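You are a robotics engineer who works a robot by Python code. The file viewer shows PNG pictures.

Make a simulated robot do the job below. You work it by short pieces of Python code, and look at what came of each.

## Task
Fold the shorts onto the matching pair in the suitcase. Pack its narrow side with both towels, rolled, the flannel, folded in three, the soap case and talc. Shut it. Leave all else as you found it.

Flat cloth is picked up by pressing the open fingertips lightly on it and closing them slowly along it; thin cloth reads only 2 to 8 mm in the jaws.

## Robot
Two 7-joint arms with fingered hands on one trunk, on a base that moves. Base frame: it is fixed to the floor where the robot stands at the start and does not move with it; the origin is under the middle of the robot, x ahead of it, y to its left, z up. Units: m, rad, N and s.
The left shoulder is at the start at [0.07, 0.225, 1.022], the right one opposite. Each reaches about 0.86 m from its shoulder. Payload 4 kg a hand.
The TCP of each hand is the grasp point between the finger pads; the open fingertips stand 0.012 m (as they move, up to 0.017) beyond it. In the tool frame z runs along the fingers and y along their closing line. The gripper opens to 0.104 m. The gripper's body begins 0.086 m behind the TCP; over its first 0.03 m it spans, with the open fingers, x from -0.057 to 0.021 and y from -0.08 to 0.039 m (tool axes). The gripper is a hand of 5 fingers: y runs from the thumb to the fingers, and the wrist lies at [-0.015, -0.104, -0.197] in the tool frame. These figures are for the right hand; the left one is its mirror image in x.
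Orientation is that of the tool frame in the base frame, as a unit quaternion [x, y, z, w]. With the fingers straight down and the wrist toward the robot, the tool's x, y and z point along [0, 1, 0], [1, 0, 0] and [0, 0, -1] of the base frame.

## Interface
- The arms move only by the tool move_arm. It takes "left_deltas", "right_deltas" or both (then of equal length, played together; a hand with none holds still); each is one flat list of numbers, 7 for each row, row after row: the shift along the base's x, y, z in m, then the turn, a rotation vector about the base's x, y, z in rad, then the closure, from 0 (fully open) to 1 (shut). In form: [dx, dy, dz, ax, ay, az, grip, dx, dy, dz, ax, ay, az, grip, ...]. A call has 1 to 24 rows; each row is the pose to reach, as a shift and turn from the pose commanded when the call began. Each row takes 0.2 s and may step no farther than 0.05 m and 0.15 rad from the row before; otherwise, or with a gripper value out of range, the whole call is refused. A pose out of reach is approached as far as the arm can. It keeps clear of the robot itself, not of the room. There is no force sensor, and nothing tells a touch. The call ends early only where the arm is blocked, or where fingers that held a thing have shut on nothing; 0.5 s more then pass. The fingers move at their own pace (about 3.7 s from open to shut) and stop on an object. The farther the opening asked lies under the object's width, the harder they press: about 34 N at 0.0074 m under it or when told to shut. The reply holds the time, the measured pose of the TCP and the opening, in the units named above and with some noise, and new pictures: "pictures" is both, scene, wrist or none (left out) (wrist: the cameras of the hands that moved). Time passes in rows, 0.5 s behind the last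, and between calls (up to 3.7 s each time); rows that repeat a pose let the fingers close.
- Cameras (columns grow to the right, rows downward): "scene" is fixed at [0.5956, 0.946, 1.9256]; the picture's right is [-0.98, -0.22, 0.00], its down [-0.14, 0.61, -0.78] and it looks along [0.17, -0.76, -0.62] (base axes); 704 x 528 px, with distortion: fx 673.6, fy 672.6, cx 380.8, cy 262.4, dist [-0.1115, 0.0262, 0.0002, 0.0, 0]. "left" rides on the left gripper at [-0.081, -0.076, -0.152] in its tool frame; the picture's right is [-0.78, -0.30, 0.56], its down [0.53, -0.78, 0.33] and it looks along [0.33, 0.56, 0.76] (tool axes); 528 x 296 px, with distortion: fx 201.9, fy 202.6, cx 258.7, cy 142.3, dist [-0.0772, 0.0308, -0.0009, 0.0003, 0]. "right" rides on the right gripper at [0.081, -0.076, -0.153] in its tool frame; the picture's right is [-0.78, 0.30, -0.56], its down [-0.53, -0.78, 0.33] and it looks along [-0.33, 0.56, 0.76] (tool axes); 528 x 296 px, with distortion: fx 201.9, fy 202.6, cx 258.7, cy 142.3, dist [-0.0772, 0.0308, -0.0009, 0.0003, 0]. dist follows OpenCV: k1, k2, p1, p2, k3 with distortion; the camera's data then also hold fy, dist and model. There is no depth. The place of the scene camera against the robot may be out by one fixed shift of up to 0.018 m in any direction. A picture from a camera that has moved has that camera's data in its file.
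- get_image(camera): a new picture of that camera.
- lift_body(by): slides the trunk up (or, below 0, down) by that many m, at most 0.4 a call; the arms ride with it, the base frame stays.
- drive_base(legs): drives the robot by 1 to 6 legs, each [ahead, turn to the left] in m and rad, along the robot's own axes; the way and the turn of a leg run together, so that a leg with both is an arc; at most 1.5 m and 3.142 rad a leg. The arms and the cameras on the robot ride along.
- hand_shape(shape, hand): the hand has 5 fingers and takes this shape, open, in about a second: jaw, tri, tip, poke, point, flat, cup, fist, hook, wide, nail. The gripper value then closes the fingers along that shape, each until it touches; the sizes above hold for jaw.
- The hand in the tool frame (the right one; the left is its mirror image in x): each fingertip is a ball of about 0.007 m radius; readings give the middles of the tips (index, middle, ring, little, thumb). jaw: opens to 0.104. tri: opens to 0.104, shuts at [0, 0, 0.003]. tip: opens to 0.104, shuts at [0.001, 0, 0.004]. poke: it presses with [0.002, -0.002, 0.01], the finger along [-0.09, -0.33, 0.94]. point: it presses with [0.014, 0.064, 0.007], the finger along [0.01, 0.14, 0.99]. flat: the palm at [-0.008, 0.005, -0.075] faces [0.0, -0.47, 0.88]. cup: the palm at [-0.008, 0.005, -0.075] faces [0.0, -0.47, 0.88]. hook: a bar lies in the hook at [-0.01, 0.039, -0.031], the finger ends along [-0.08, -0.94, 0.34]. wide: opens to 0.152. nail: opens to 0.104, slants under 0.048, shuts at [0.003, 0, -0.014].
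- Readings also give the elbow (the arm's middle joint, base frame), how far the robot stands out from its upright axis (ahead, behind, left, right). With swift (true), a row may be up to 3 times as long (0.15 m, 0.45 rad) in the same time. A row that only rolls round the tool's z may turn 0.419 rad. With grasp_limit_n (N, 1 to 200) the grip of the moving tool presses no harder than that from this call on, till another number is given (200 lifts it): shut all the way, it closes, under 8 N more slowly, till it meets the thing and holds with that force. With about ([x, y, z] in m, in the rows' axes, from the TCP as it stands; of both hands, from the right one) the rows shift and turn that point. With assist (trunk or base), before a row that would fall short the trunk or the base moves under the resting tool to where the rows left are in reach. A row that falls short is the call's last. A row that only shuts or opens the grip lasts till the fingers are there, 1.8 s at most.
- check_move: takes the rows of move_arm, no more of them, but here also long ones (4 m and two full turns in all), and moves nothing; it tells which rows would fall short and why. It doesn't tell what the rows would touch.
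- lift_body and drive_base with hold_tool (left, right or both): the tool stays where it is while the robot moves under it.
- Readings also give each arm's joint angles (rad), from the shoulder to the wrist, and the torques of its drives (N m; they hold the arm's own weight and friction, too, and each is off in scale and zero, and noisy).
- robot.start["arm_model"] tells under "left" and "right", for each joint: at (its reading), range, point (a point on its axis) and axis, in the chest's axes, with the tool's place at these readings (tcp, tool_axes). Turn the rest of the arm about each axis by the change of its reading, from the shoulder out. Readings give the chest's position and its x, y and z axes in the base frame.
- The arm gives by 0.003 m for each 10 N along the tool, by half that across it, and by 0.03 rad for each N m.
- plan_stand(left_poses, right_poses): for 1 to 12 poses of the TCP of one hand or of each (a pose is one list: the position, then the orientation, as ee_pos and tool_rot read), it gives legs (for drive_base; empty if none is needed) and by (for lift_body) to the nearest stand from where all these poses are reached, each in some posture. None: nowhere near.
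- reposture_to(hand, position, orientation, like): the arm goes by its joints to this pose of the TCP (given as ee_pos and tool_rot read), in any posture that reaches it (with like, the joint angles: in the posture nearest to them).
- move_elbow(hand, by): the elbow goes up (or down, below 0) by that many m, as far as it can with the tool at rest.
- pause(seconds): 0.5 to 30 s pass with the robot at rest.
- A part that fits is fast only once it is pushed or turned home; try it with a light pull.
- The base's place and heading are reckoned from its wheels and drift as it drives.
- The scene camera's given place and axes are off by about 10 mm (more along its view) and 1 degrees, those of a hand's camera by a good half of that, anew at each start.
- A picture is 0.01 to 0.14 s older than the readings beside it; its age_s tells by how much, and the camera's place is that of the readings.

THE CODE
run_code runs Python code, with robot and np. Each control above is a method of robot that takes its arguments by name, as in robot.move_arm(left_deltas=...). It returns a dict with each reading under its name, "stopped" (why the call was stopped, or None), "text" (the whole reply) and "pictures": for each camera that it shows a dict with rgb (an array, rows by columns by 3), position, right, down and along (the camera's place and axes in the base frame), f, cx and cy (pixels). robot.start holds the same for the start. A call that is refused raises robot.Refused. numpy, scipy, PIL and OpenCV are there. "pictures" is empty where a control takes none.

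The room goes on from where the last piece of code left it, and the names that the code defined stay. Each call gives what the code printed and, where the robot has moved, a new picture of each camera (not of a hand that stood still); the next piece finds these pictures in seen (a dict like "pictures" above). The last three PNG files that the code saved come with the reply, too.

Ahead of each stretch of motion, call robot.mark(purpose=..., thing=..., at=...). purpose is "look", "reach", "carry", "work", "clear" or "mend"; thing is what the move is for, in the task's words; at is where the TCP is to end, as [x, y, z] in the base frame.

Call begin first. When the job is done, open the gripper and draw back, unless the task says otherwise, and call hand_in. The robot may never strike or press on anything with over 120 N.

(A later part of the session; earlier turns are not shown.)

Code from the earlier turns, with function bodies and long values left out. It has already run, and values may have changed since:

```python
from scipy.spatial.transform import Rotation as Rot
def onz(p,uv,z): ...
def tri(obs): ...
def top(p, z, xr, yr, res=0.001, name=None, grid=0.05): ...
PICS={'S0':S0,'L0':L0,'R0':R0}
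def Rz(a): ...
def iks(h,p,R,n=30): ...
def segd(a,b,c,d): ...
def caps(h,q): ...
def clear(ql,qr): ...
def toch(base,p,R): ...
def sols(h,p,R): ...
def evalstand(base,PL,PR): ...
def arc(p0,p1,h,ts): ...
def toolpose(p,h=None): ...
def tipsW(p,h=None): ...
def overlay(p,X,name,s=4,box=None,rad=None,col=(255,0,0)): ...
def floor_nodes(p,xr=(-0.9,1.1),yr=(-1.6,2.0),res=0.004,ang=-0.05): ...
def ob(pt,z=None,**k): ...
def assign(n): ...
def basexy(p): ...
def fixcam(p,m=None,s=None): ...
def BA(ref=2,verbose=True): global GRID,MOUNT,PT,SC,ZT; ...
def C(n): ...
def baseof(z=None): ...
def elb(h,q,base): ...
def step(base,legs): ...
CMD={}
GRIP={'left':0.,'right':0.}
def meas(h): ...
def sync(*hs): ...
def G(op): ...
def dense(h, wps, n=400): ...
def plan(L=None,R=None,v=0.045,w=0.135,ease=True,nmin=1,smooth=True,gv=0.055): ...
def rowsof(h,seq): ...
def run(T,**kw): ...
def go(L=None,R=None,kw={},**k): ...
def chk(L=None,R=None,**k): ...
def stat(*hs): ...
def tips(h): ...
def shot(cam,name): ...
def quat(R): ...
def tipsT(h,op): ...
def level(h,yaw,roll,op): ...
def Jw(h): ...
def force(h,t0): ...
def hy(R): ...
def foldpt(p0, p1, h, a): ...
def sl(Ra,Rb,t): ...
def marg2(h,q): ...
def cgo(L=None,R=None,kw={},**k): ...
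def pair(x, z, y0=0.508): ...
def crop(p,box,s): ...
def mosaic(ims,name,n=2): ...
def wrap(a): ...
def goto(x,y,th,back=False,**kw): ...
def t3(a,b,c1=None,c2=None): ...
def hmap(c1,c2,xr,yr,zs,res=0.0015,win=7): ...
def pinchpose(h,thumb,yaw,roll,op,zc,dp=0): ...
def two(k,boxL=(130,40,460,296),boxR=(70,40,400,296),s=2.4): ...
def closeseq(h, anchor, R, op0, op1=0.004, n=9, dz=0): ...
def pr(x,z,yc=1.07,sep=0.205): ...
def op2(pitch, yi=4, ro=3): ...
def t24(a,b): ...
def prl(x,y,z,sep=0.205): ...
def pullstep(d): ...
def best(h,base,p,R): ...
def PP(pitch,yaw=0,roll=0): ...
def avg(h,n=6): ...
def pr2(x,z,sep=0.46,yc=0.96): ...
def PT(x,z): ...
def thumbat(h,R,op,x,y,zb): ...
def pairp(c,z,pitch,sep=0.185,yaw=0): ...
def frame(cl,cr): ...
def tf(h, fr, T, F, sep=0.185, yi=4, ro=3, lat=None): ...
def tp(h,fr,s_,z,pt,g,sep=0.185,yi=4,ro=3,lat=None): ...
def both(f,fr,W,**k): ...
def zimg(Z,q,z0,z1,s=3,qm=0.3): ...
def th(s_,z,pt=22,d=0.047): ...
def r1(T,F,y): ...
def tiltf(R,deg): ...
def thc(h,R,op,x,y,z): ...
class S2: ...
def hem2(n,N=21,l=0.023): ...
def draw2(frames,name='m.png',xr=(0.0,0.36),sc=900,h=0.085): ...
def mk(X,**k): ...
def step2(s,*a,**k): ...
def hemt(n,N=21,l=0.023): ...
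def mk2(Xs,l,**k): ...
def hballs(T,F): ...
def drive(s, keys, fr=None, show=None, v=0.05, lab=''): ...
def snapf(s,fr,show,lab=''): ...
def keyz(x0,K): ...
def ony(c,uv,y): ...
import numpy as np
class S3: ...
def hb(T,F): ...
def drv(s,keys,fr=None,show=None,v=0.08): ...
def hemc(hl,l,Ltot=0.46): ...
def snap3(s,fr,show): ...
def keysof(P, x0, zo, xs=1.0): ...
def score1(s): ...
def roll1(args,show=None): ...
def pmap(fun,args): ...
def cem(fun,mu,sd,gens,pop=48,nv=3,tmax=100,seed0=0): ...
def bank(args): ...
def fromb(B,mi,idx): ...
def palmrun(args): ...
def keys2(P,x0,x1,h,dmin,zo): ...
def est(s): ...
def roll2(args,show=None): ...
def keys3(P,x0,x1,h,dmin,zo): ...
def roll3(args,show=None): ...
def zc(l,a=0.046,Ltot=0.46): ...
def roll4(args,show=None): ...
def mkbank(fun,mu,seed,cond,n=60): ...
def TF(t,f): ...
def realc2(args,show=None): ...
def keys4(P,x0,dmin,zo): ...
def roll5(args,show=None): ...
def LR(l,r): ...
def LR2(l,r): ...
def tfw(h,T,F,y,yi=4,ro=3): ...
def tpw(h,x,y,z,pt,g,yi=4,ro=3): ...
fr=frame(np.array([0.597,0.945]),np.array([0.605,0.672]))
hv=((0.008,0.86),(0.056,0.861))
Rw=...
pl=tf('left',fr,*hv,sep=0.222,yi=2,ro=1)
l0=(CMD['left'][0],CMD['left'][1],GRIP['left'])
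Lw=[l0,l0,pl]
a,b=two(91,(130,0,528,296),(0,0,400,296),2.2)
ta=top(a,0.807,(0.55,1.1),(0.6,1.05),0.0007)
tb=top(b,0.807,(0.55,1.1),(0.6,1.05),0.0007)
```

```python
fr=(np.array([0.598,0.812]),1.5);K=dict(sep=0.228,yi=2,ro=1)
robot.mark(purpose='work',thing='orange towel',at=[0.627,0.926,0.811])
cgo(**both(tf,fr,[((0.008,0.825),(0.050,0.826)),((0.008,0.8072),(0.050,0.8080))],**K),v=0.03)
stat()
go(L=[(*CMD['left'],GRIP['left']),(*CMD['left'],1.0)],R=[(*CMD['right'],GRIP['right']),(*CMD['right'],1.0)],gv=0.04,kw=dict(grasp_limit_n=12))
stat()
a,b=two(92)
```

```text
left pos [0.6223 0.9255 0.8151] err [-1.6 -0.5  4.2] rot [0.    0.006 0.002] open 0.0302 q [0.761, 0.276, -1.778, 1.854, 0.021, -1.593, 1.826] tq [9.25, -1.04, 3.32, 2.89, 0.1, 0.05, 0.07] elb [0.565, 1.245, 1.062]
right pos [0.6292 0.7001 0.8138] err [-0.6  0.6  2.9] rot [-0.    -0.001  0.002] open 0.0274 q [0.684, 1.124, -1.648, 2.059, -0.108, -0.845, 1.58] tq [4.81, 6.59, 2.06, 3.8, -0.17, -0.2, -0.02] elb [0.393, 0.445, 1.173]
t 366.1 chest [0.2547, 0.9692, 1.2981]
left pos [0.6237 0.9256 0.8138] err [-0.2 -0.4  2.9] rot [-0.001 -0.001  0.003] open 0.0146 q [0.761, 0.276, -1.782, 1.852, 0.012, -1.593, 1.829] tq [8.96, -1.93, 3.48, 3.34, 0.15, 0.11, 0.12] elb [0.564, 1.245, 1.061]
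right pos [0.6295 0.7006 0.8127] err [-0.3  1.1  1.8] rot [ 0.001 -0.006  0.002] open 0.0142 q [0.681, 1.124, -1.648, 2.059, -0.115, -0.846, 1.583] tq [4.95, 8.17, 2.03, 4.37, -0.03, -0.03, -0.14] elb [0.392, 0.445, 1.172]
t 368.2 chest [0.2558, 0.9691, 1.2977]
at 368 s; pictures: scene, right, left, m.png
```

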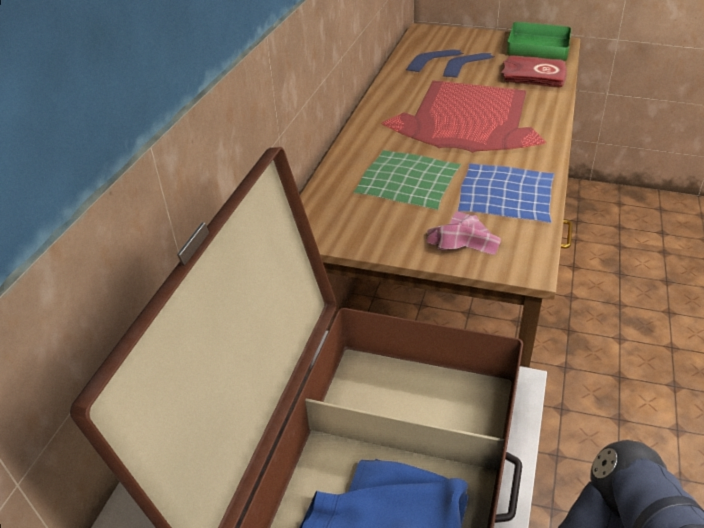

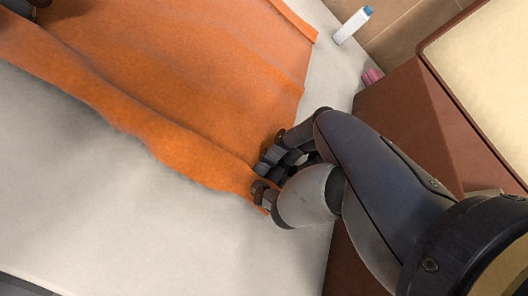

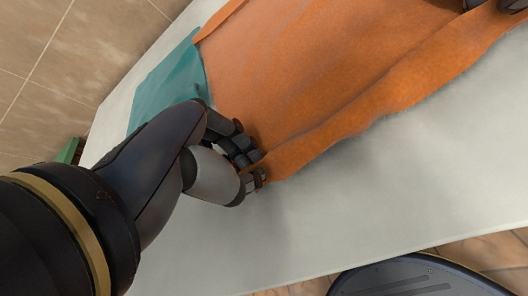

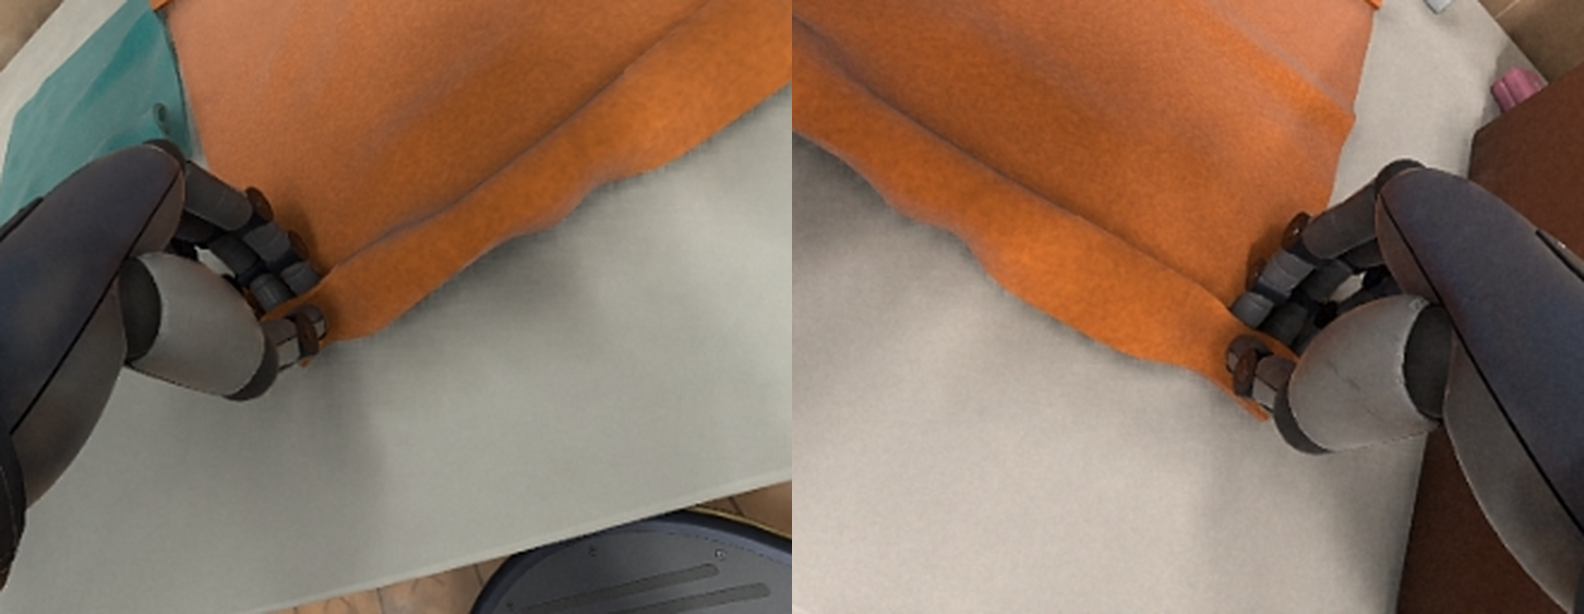

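```python
K2=dict(sep=0.232,yi=2,ro=1)
robot.mark(purpose='work',thing='orange towel',at=[0.692,0.93,0.829])
ok=cgo(**both(tp,fr,[(0.029,0.83,-5,1),(0.040,0.848,-18,1),(0.064,0.852,-34,1),(0.083,0.842,-43,1),(0.096,0.829,-46,1)],**K2),v=0.02,w=0.1)
stat()
a,b=two(93)
```

```text
left pos [0.6904 0.9302 0.8304] err [-0.5 -0.3  1.4] rot [-0.002  0.001 -0.002] open 0.0115 q [0.909, 0.197, -1.361, 1.239, 1.098, -1.456, 1.077] tq [17.64, -2.11, 5.8, 3.68, 0.33, 0.13, 0.23] elb [0.604, 1.217, 1.1]
right pos [0.6968 0.6994 0.829 ] err [-0.2  0.8  0. ] rot [ 0.002  0.    -0.001] open 0.0106 q [1.14, 0.702, -1.707, 1.34, 1.45, -1.21, 0.564] tq [13.48, 2.24, 4.24, 2.12, 0.22, -0.44, -0.11] elb [0.538, 0.527, 1.185]
t 370.8 chest [0.256, 0.9687, 1.2981]
at 371 s; pictures: scene, right, left, m.png
```

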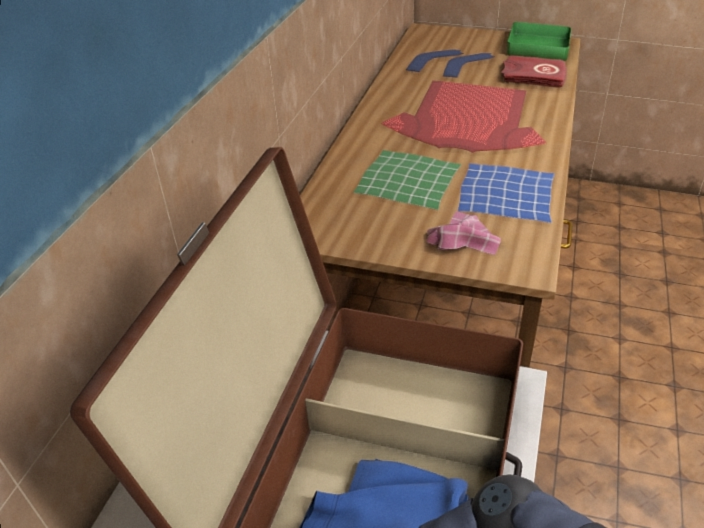

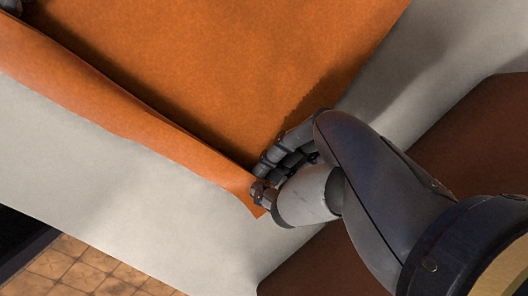

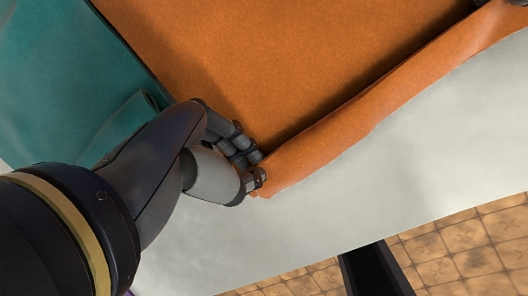

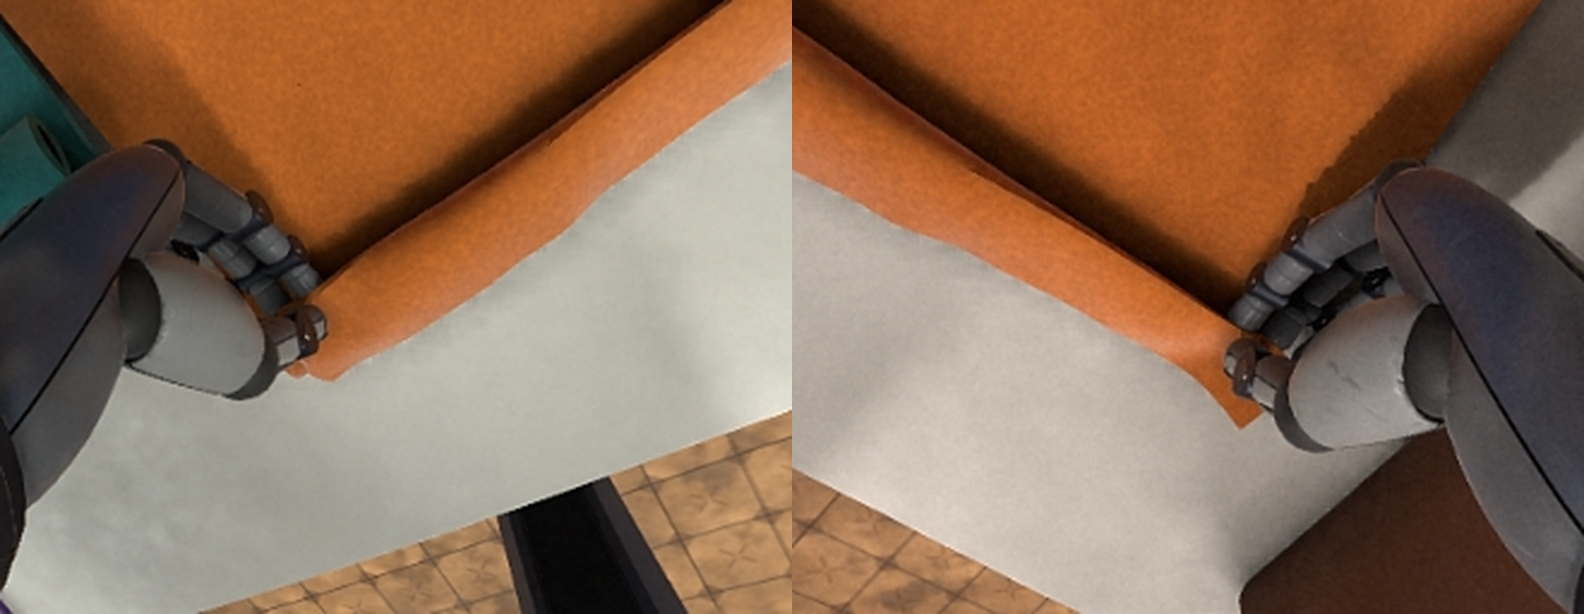

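```python
for k in range(66,94):
    n=f'L{k}'
    if n in PICS:
        s=PICS[n]['state'];R_=Rot.from_quat(s['left_tool_rot']).as_matrix()
        print(k,np.round(s['left_ee_pos'],3),round(np.degrees(np.arcsin(R_[2,1]))),s['left_opening'],s['right_opening'])
```

```text
66 [0.709 0.912 0.88 ] 1 0.0518 0.0494
67 [0.709 0.942 0.88 ] 1 0.0518 0.0128
68 [0.709 0.942 0.88 ] 1 0.0518 0.0054
69 [0.71  0.942 0.879] 1 0.0518 0.0498
70 [0.734 0.902 0.816] 5 0.048 0.0466
71 [0.75  0.903 0.818] 5 0.0067 0.015
72 [0.803 0.9   0.828] -36 0.0029 0.0109
73 [0.839 0.897 0.824] -3 0.0342 0.0354
74 [0.807 0.898 0.872] 12 0.0414 0.039
75 [0.682 1.241 0.88 ] 2 0.0286 0.0285
76 [0.674 1.227 0.831] -5 0.0091 0.0074
77 [0.736 1.223 0.832] -46 0.0091 0.0066
78 [0.708 1.225 0.868] 5 0.0419 0.0422
79 [0.726 1.22  0.816] 14 0.0163 0.02
80 [0.786 1.221 0.831] -38 0.0061 0.0126
81 [0.818 1.221 0.827] 0 0.0333 0.035
82 [0.769 1.222 0.867] 14 0.0445 0.0445
83 [0.824 0.9   0.876] -6 0.0424 0.043
84 [0.824 0.9   0.876] -6 0.0424 0.043
85 [0.821 0.886 0.822] -1 0.037 0.0582
86 [0.809 0.888 0.821] -6 0.0134 0.0587
87 [0.764 0.897 0.863] 15 0.0077 0.059
88 [0.674 0.915 0.829] 35 0.007 0.0584
89 [0.654 0.94  0.829] 38 0.007 0.06
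90 [0.684 0.93  0.873] 0 0.0405 0.059
91 [0.629 0.919 0.865] 2 0.0346 0.0323
92 [0.624 0.926 0.814] 3 0.0146 0.0142
93 [0.69 0.93 0.83] -46 0.0115 0.0106
at 371 s; pictures: none, as the robot has not moved
```

```python
mosaic([crop(C('L77'),(130,40,460,296),2.4),crop(C('R77'),(70,40,400,296),2.4),crop(C('L78'),(130,40,460,296),2.4),crop(C('R78'),(70,40,400,296),2.4)],'m2.png')
```

```text
at 371 s; pictures: m2.png
```

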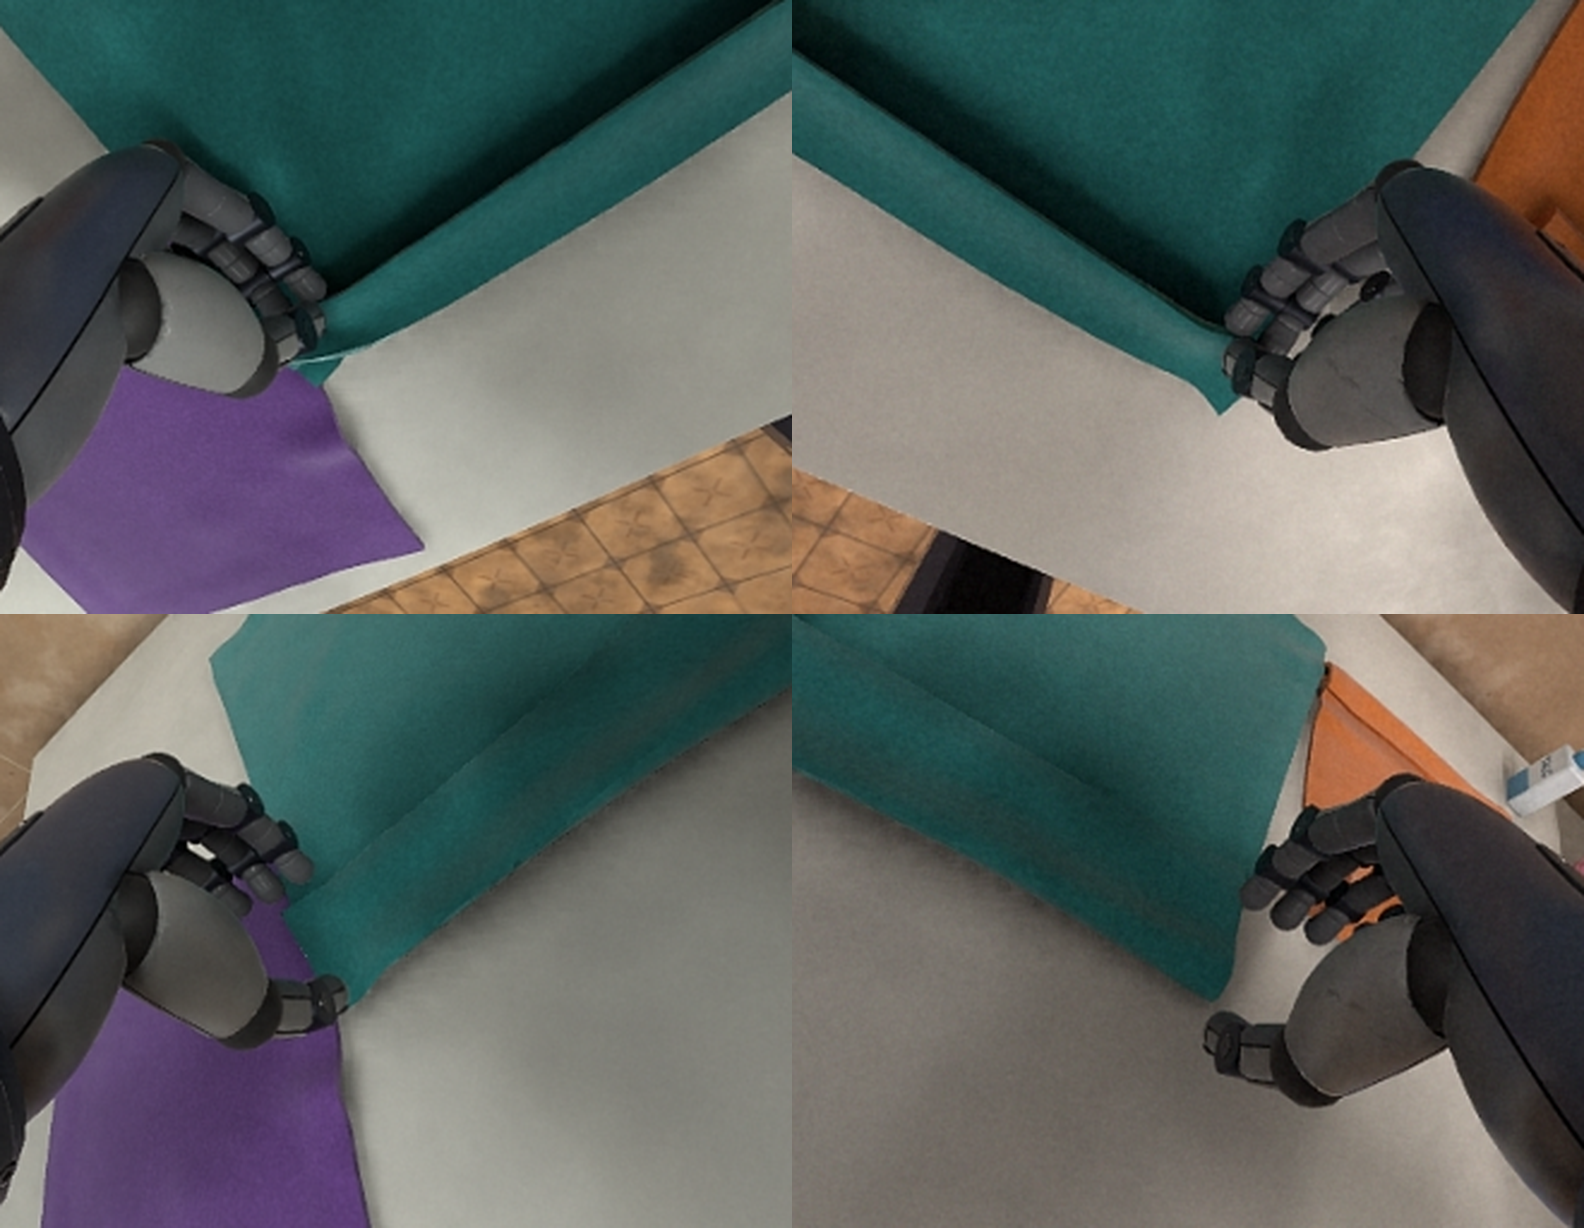

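```python
ok=cgo(**both(tf,fr,[((0.085,0.843),(0.116,0.820)),((0.07,0.856),(0.122,0.832)),((0.035,0.862),(0.092,0.866))],**K2),v=0.025,w=0.12)
stat()
a,b=two(94)
ta=top(a,0.81,(0.55,1.1),(0.6,1.05),0.0007);tb=top(b,0.81,(0.55,1.1),(0.6,1.05),0.0007)
mosaic([ta,tb],'m2.png')
```

```text
left pos [0.6575 0.9283 0.868 ] err [-0.6 -0.4  0.7] rot [ 0.    -0.001 -0.   ] open 0.0422 q [0.859, 0.3, -1.719, 1.944, 0.079, -1.656, 1.768] tq [12.2, -2.66, 5.62, 3.71, -0.67, -0.06, 0.23] elb [0.587, 1.252, 1.086]
right pos [0.6637 0.6989 0.8676] err [-0.5  0.3  0.3] rot [-0.003  0.002  0.   ] open 0.0406 q [0.852, 1.168, -1.667, 2.143, 0.037, -0.88, 1.501] tq [7.62, 6.29, 3.56, 4.79, -0.68, 0.0, -0.1] elb [0.402, 0.438, 1.199]
t 376.3 chest [0.2567, 0.9688, 1.2975]
at 376 s; pictures: scene, right, left, m.png, m2.png
```

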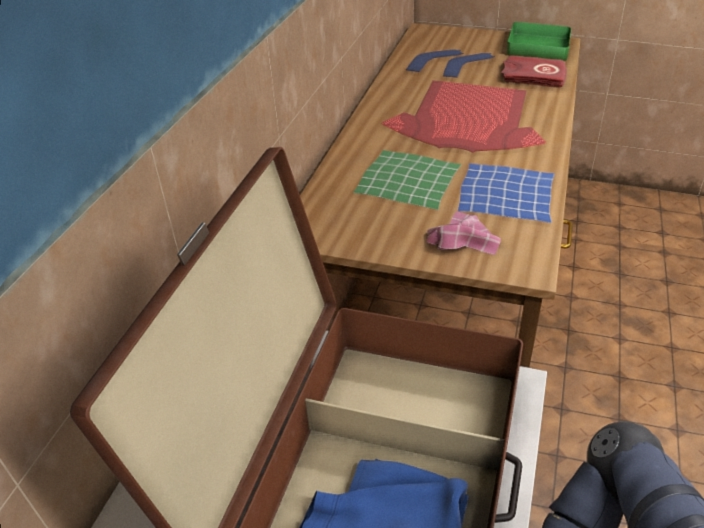

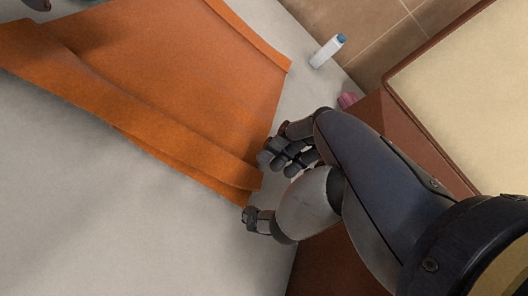

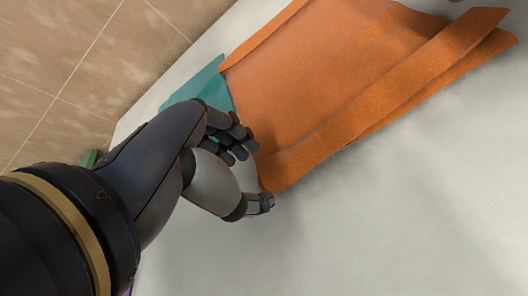

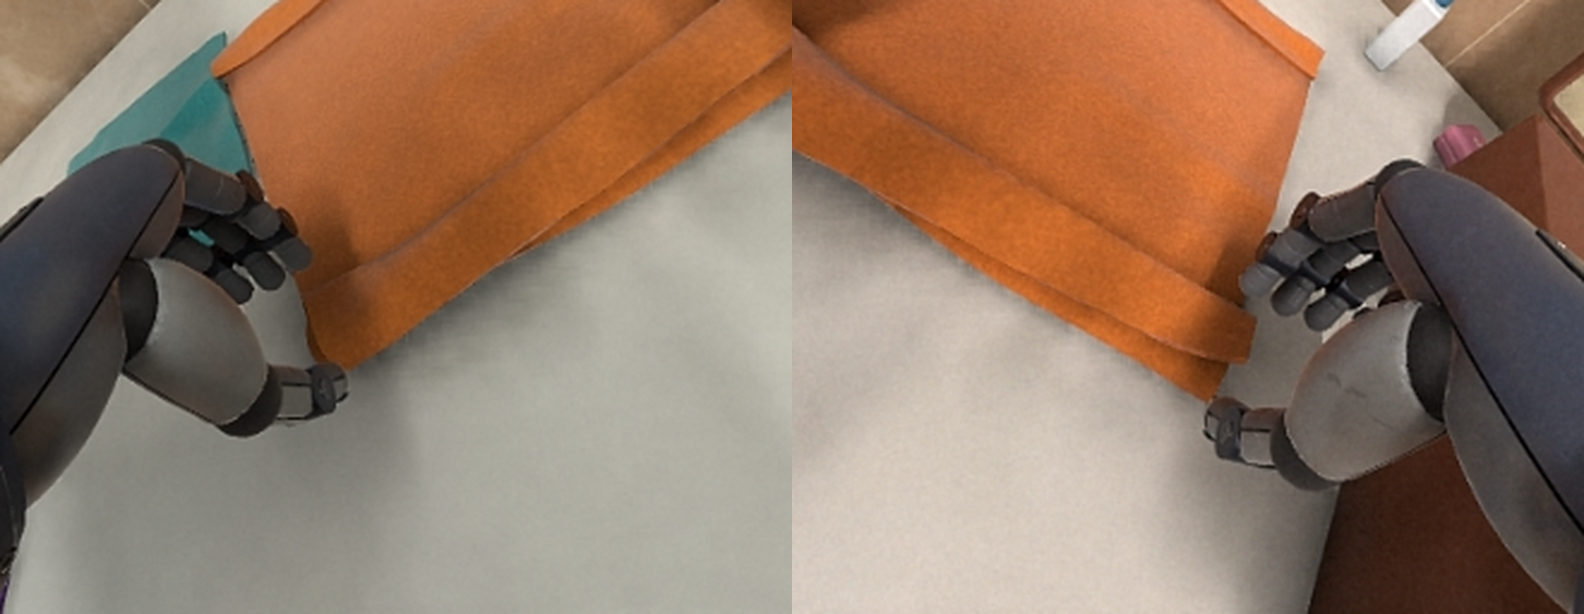

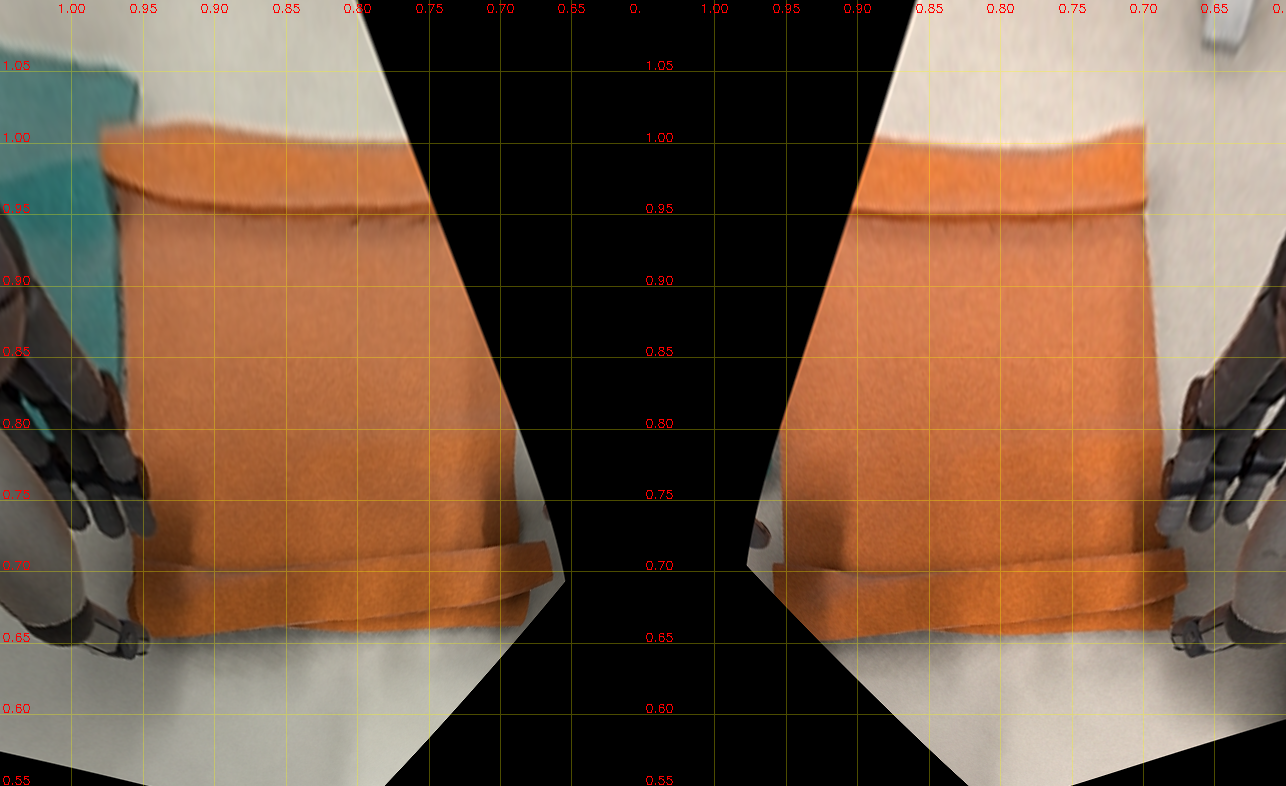

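```python
mosaic([crop(a,(240,0,528,210),5),crop(b,(0,0,288,210),5)],'m3.png',n=1)
```

```text
at 376 s; pictures: none, as the robot has not moved
```

View /tmp/m3.png

```text
The path /tmp/m3.png does not exist. Please provide a valid path.
```

```python
import os;print(os.getcwd())
mosaic([crop(a,(240,0,528,210),4.5),crop(b,(0,0,288,210),4.5)],'z1.png',n=1)
```

```text
/workdir/runs/start0
at 376 s; pictures: z1.png
```

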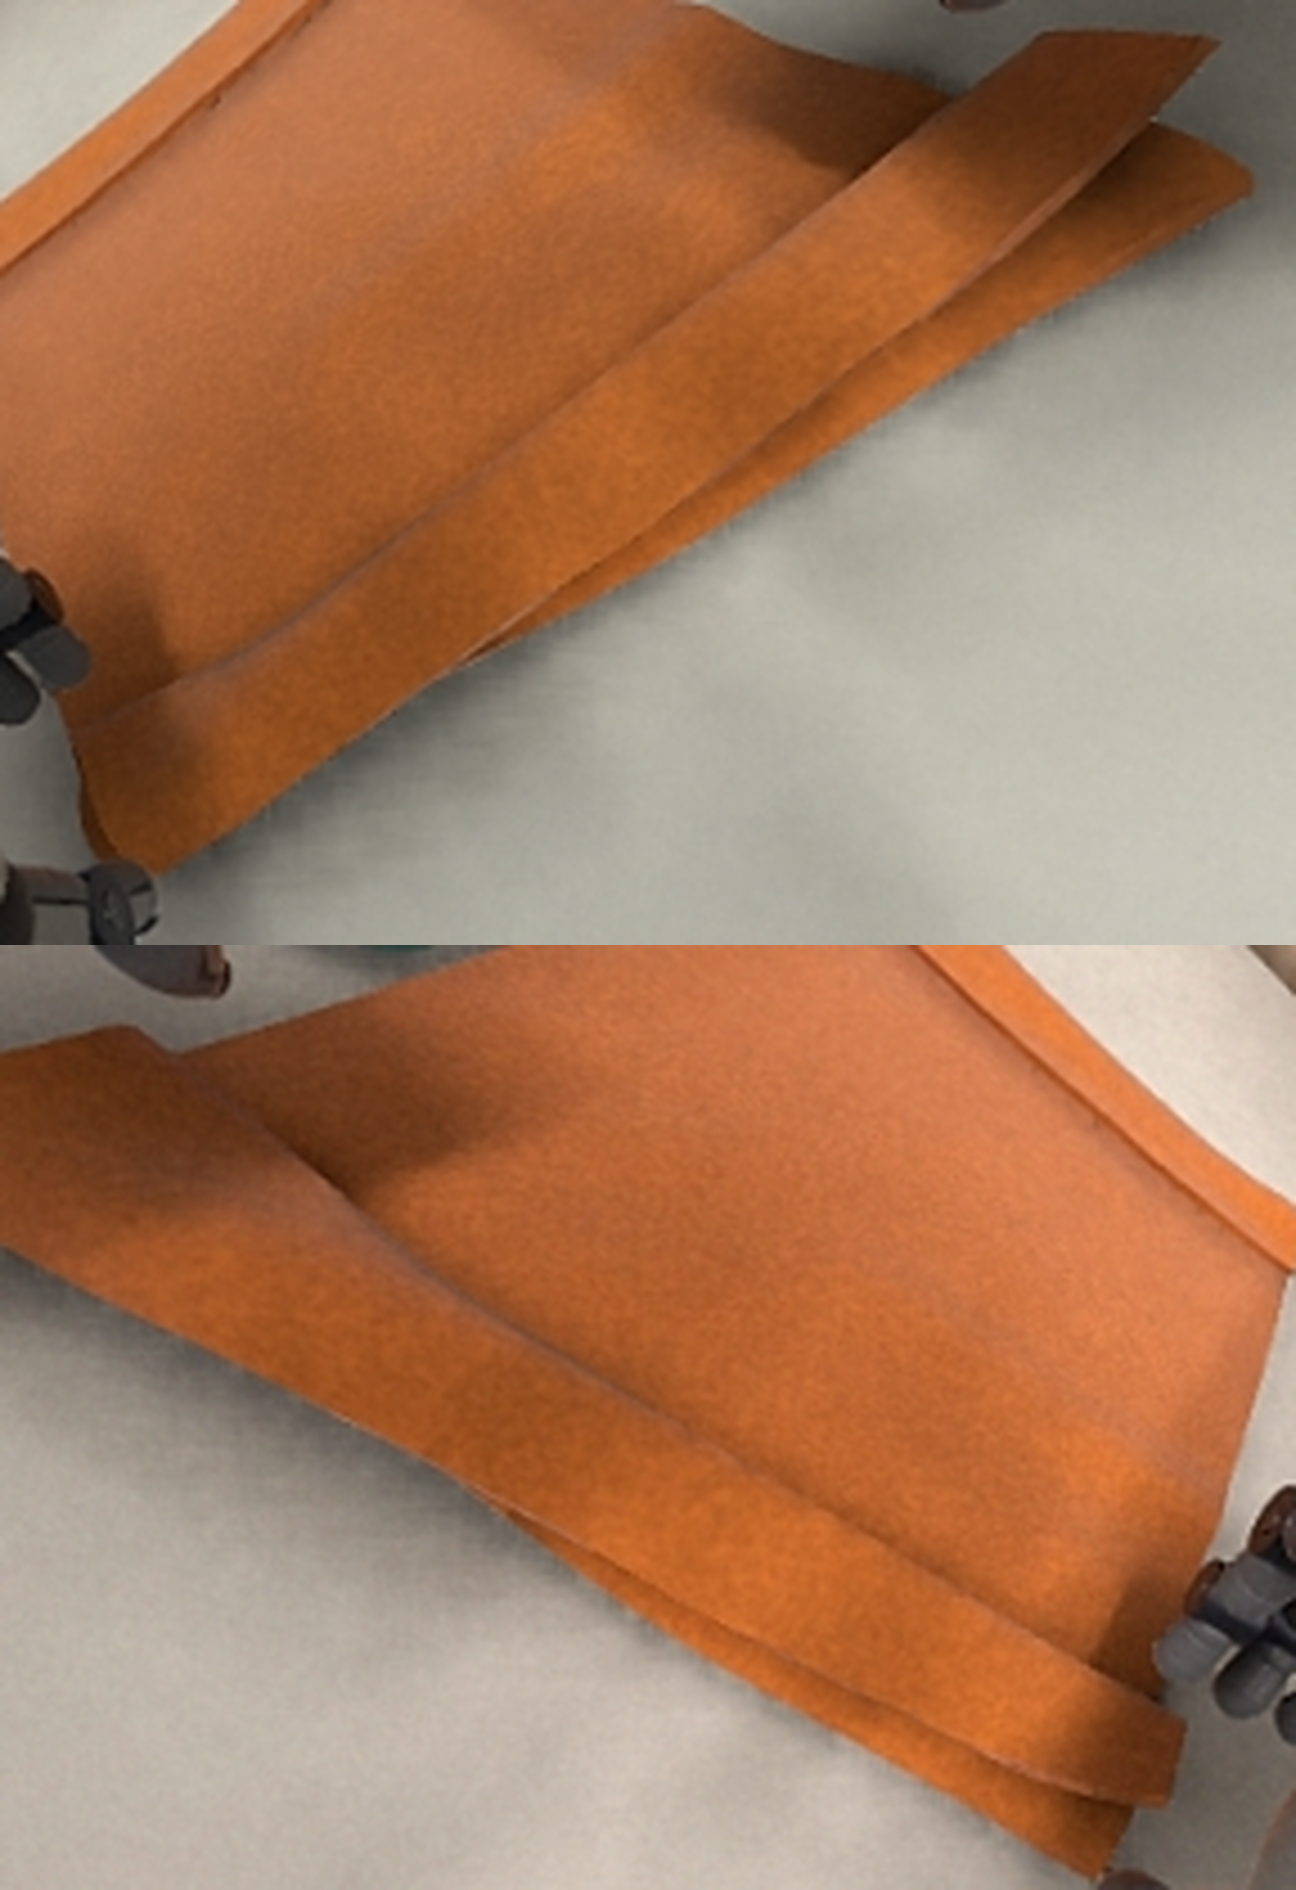

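```python
fa=lambda p:(240+p[0]/4.5,p[1]/4.5);fb=lambda p:(p[0]/4.5,(p[1]-945)/4.5)
for nm,l,r in [('tail corner',(1220,38),(1168,1806)),('front fold R',(1040,35),(1186,1722)),('rear fold R',(1254,185),(1098,1878)),('front fold L',(80,735),(130,1026))]:
    X,e=tri([(a,fa(l)),(b,fb(r))]);print(nm,X.round(4),e.round(4))
# edge curve by epipolar match
La=np.array([(1220,38),(1140,130),(1050,215),(960,290),(870,355),(770,435),(660,520),(560,592),(460,662),(350,738),(260,805),(165,872)],float)
Rb=np.array([(1168,1806),(1090,1794),(1000,1762),(900,1716),(800,1668),(700,1620),(600,1564),(500,1505),(400,1446),(300,1396),(200,1346),(100,1298),(0,1248)],float)
t=np.linspace(0,len(Rb)-1,400);Rd=np.c_[np.interp(t,np.arange(len(Rb)),Rb[:,0]),np.interp(t,np.arange(len(Rb)),Rb[:,1])]
for l in La:
    o=[tri([(a,fa(l)),(b,fb(r))]) for r in Rd[::4]];i=np.argmin([x[1][0] for x in o]);print(l,o[i][0].round(3),o[i][1][0].round(4), onz(a,fa(l),0.815).round(3))
```

```text
tail corner [0.6837 0.675  0.8232] [0.0016 0.0016]
front fold R [0.716  0.6733 0.8134] [0.0016 0.0016]
rear fold R [0.6686 0.6741 0.7958] [0.0015 0.0015]
front fold L [0.696  0.9455 0.8241] [0.0003 0.0003]
[1220.   38.] [0.598 0.789 0.953] 0.0 [0.691 0.668 0.815]
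[1140.  130.] [0.606 0.78  0.935] 0.0 [0.683 0.686 0.815]
[1050.  215.] [0.621 0.769 0.908] 0.0 [0.677 0.705 0.815]
[960. 290.] [0.629 0.769 0.889] 0.0 [0.673 0.724 0.815]
[870. 355.] [0.623 0.786 0.898] 0.0 [0.671 0.744 0.815]
[770. 435.] [0.629 0.794 0.884] 0.0 [0.667 0.768 0.815]
[660. 520.] [0.634 0.809 0.869] 0.0001 [0.664 0.796 0.815]
[560. 592.] [0.639 0.827 0.857] 0.0 [0.661 0.822 0.815]
[460. 662.] [0.64  0.848 0.853] 0.0 [0.659 0.848 0.815]
[350. 738.] [0.625 0.869 0.878] 0.0 [0.657 0.88  0.815]
[260. 805.] [0.637 0.897 0.848] 0.0005 [0.653 0.907 0.815]
[165. 872.] [0.671 0.959 0.766] 0.0026 [0.65  0.938 0.815]
at 376 s; pictures: none, as the robot has not moved
```

```python
def thp(h,x,y,z,pt,op,yi=2,ro=1):
    d=op+0.0144;return tfw(h,(x,z),(x+d*np.cos(np.radians(pt)),z+d*np.sin(np.radians(pt))),y,yi,ro)
robot.mark(purpose='mend',thing='orange towel',at=[0.755,0.915,0.845])
Lw=[thp('left',0.634,0.916,0.828,18,0.07),thp('left',0.636,0.916,0.8092,22,0.08),thp('left',0.652,0.916,0.8092,22,0.085),thp('left',0.660,0.916,0.816,22,0.085),thp('left',0.670,0.916,0.8203,22,0.085),thp('left',0.712,0.917,0.822,22,0.085)]
Rw=[thp('right',0.640,0.697,0.84,18,0.07),thp('right',0.645,0.696,0.826,22,0.08),thp('right',0.652,0.696,0.821,22,0.085),thp('right',0.660,0.696,0.820,22,0.085),thp('right',0.672,0.696,0.8197,22,0.085),thp('right',0.720,0.697,0.821,22,0.085)]
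print(cgo(L=Lw[:2],R=Rw[:2],v=0.025))
a,b=two(95)
```

```text
True
at 378 s; pictures: scene, right, left, m.png
```

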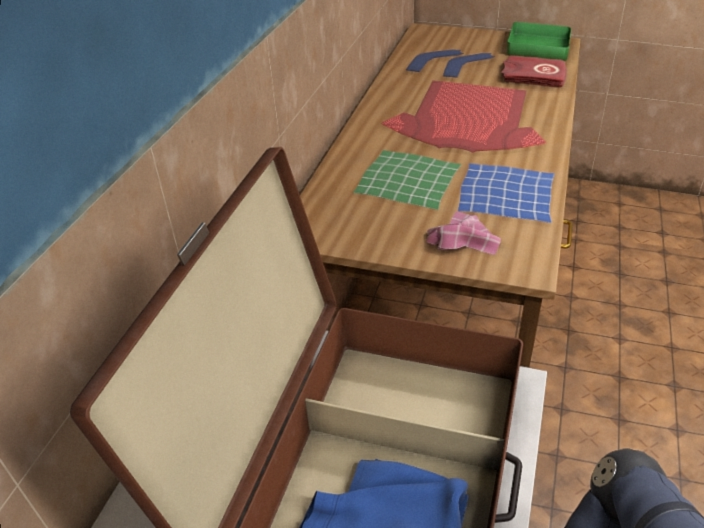

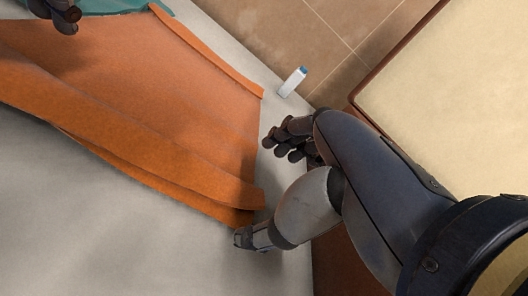

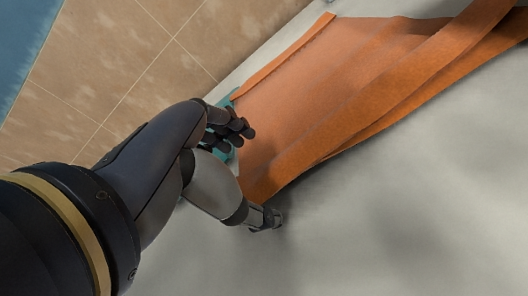

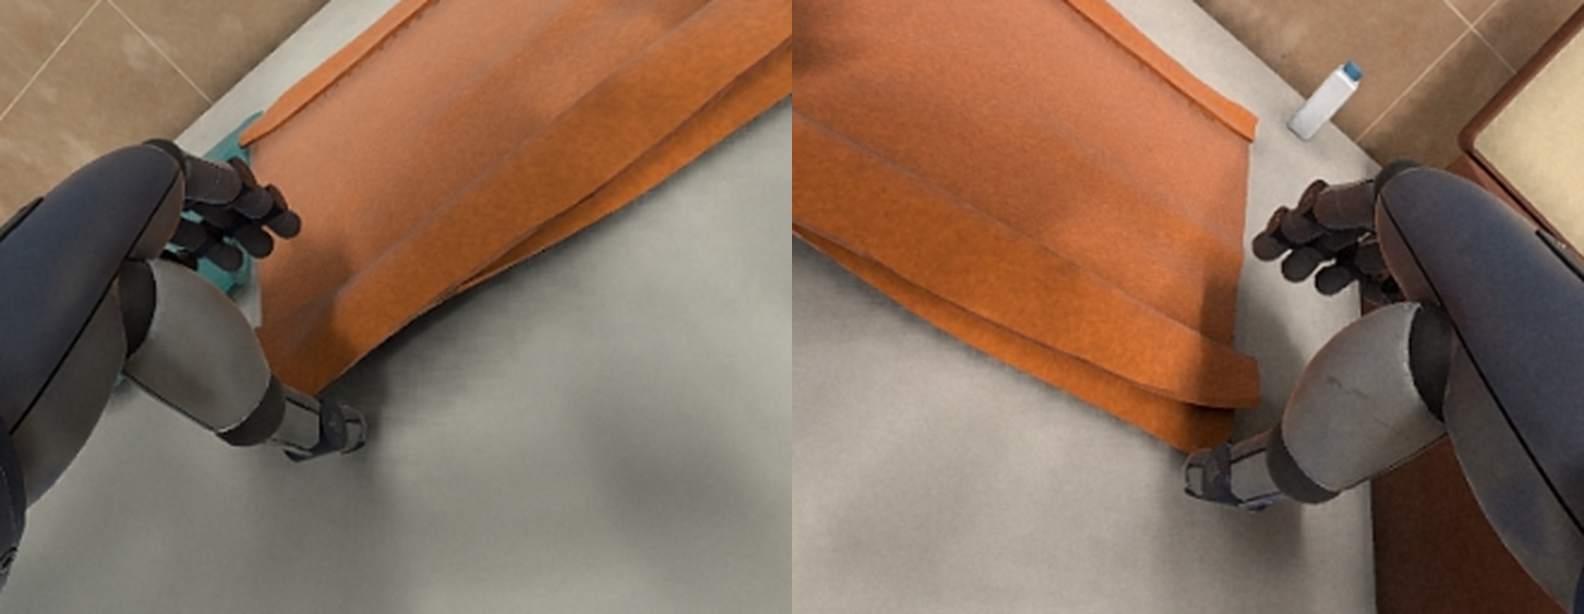

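```python
a0=C('L94');b0=C('R94')
mosaic([crop(a,(230,100,400,240),7)],'z2.png',n=1)
Ld=np.array([(320,392),(360,358),(400,326),(440,296),(480,270),(540,228),(600,184),(660,138),(720,92),(790,40)],float)/2.4+(130,40)
t=np.linspace(0,len(La)-1,300);A0=np.c_[np.interp(t,np.arange(len(La)),La[:,0]),np.interp(t,np.arange(len(La)),La[:,1])]/4.5+(240,0)
for l in Ld:
    o=[tri([(a,l),(a0,r)]) for r in A0];i=np.argmin([x[1][0] for x in o]);print(l.round(),o[i][0].round(4),o[i][1][0].round(4))
print(tips('left')[4],tips('right')[4])
```

```text
[263. 203.] [0.6536 0.9223 0.8119] 0.0002
[280. 189.] [0.6541 0.8999 0.8158] 0.0002
[297. 176.] [0.6552 0.8796 0.818 ] 0.0001
[313. 163.] [0.6559 0.8613 0.8194] 0.0001
[330. 152.] [0.6582 0.8451 0.8174] 0.0001
[355. 135.] [0.6605 0.8207 0.8165] 0.0001
[380. 117.] [0.6627 0.7971 0.8164] 0.0001
[405.  98.] [0.6657 0.7743 0.8161] 0.0002
[430.  78.] [0.6696 0.7516 0.8149] 0.0002
[459.  57.] [0.6727 0.7277 0.8144] 0.0001
[0.6346 0.9164 0.8105] [0.643  0.6961 0.8255]
at 378 s; pictures: z2.png
```

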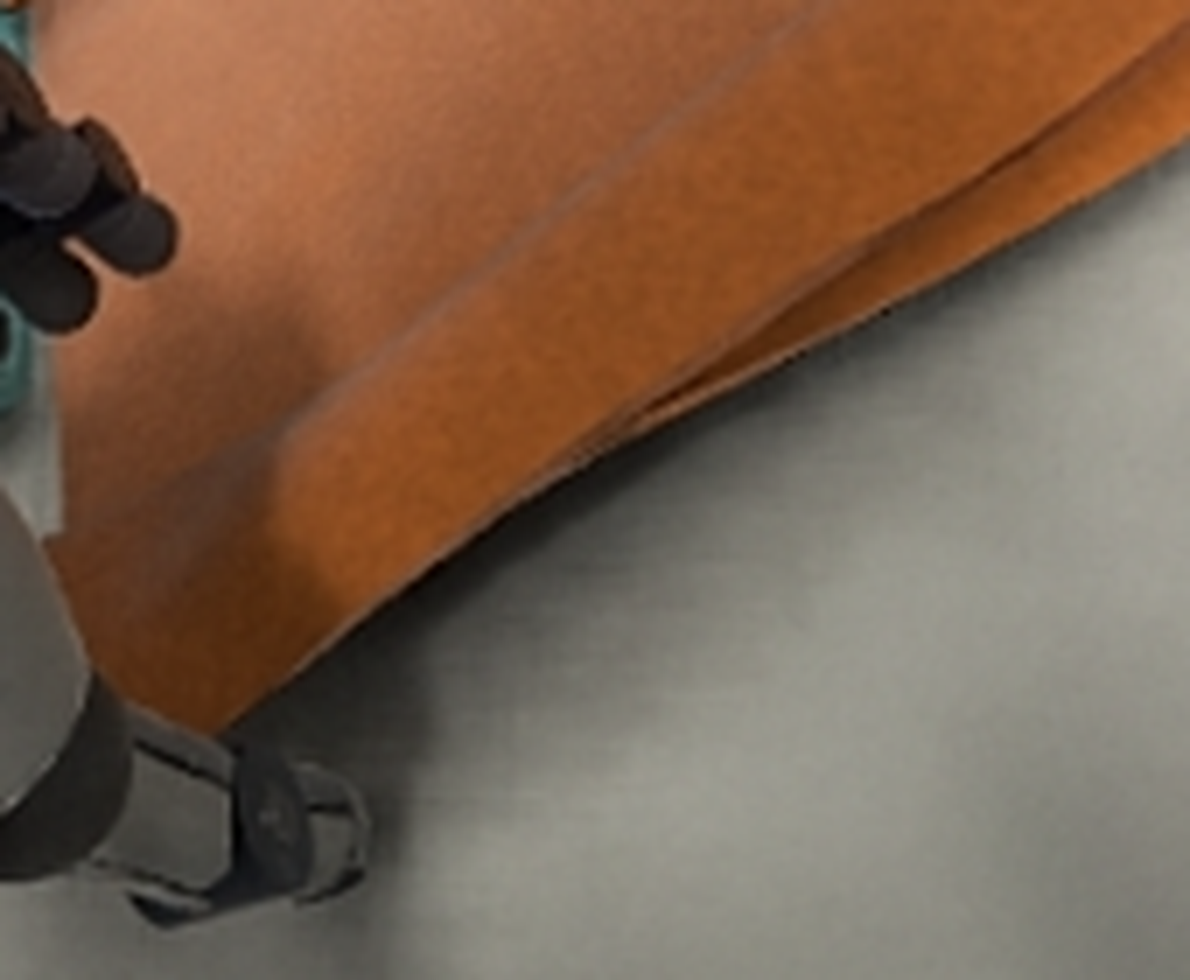

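```python
Lw=[thp('left',0.642,0.900,0.8085,22,0.085),thp('left',0.655,0.896,0.8085,22,0.085),thp('left',0.662,0.896,0.815,22,0.085),thp('left',0.672,0.898,0.8203,22,0.085),thp('left',0.715,0.905,0.823,22,0.085)]
Rw=[thp('right',0.650,0.690,0.822,22,0.085),thp('right',0.657,0.688,0.820,22,0.085),thp('right',0.665,0.688,0.8195,22,0.085),thp('right',0.677,0.688,0.819,22,0.085),thp('right',0.725,0.694,0.821,22,0.085)]
print(cgo(L=Lw,R=Rw,v=0.008,smooth=False))
a,b=two(96)
```

```text
True
at 382 s; pictures: scene, right, left, m.png
```

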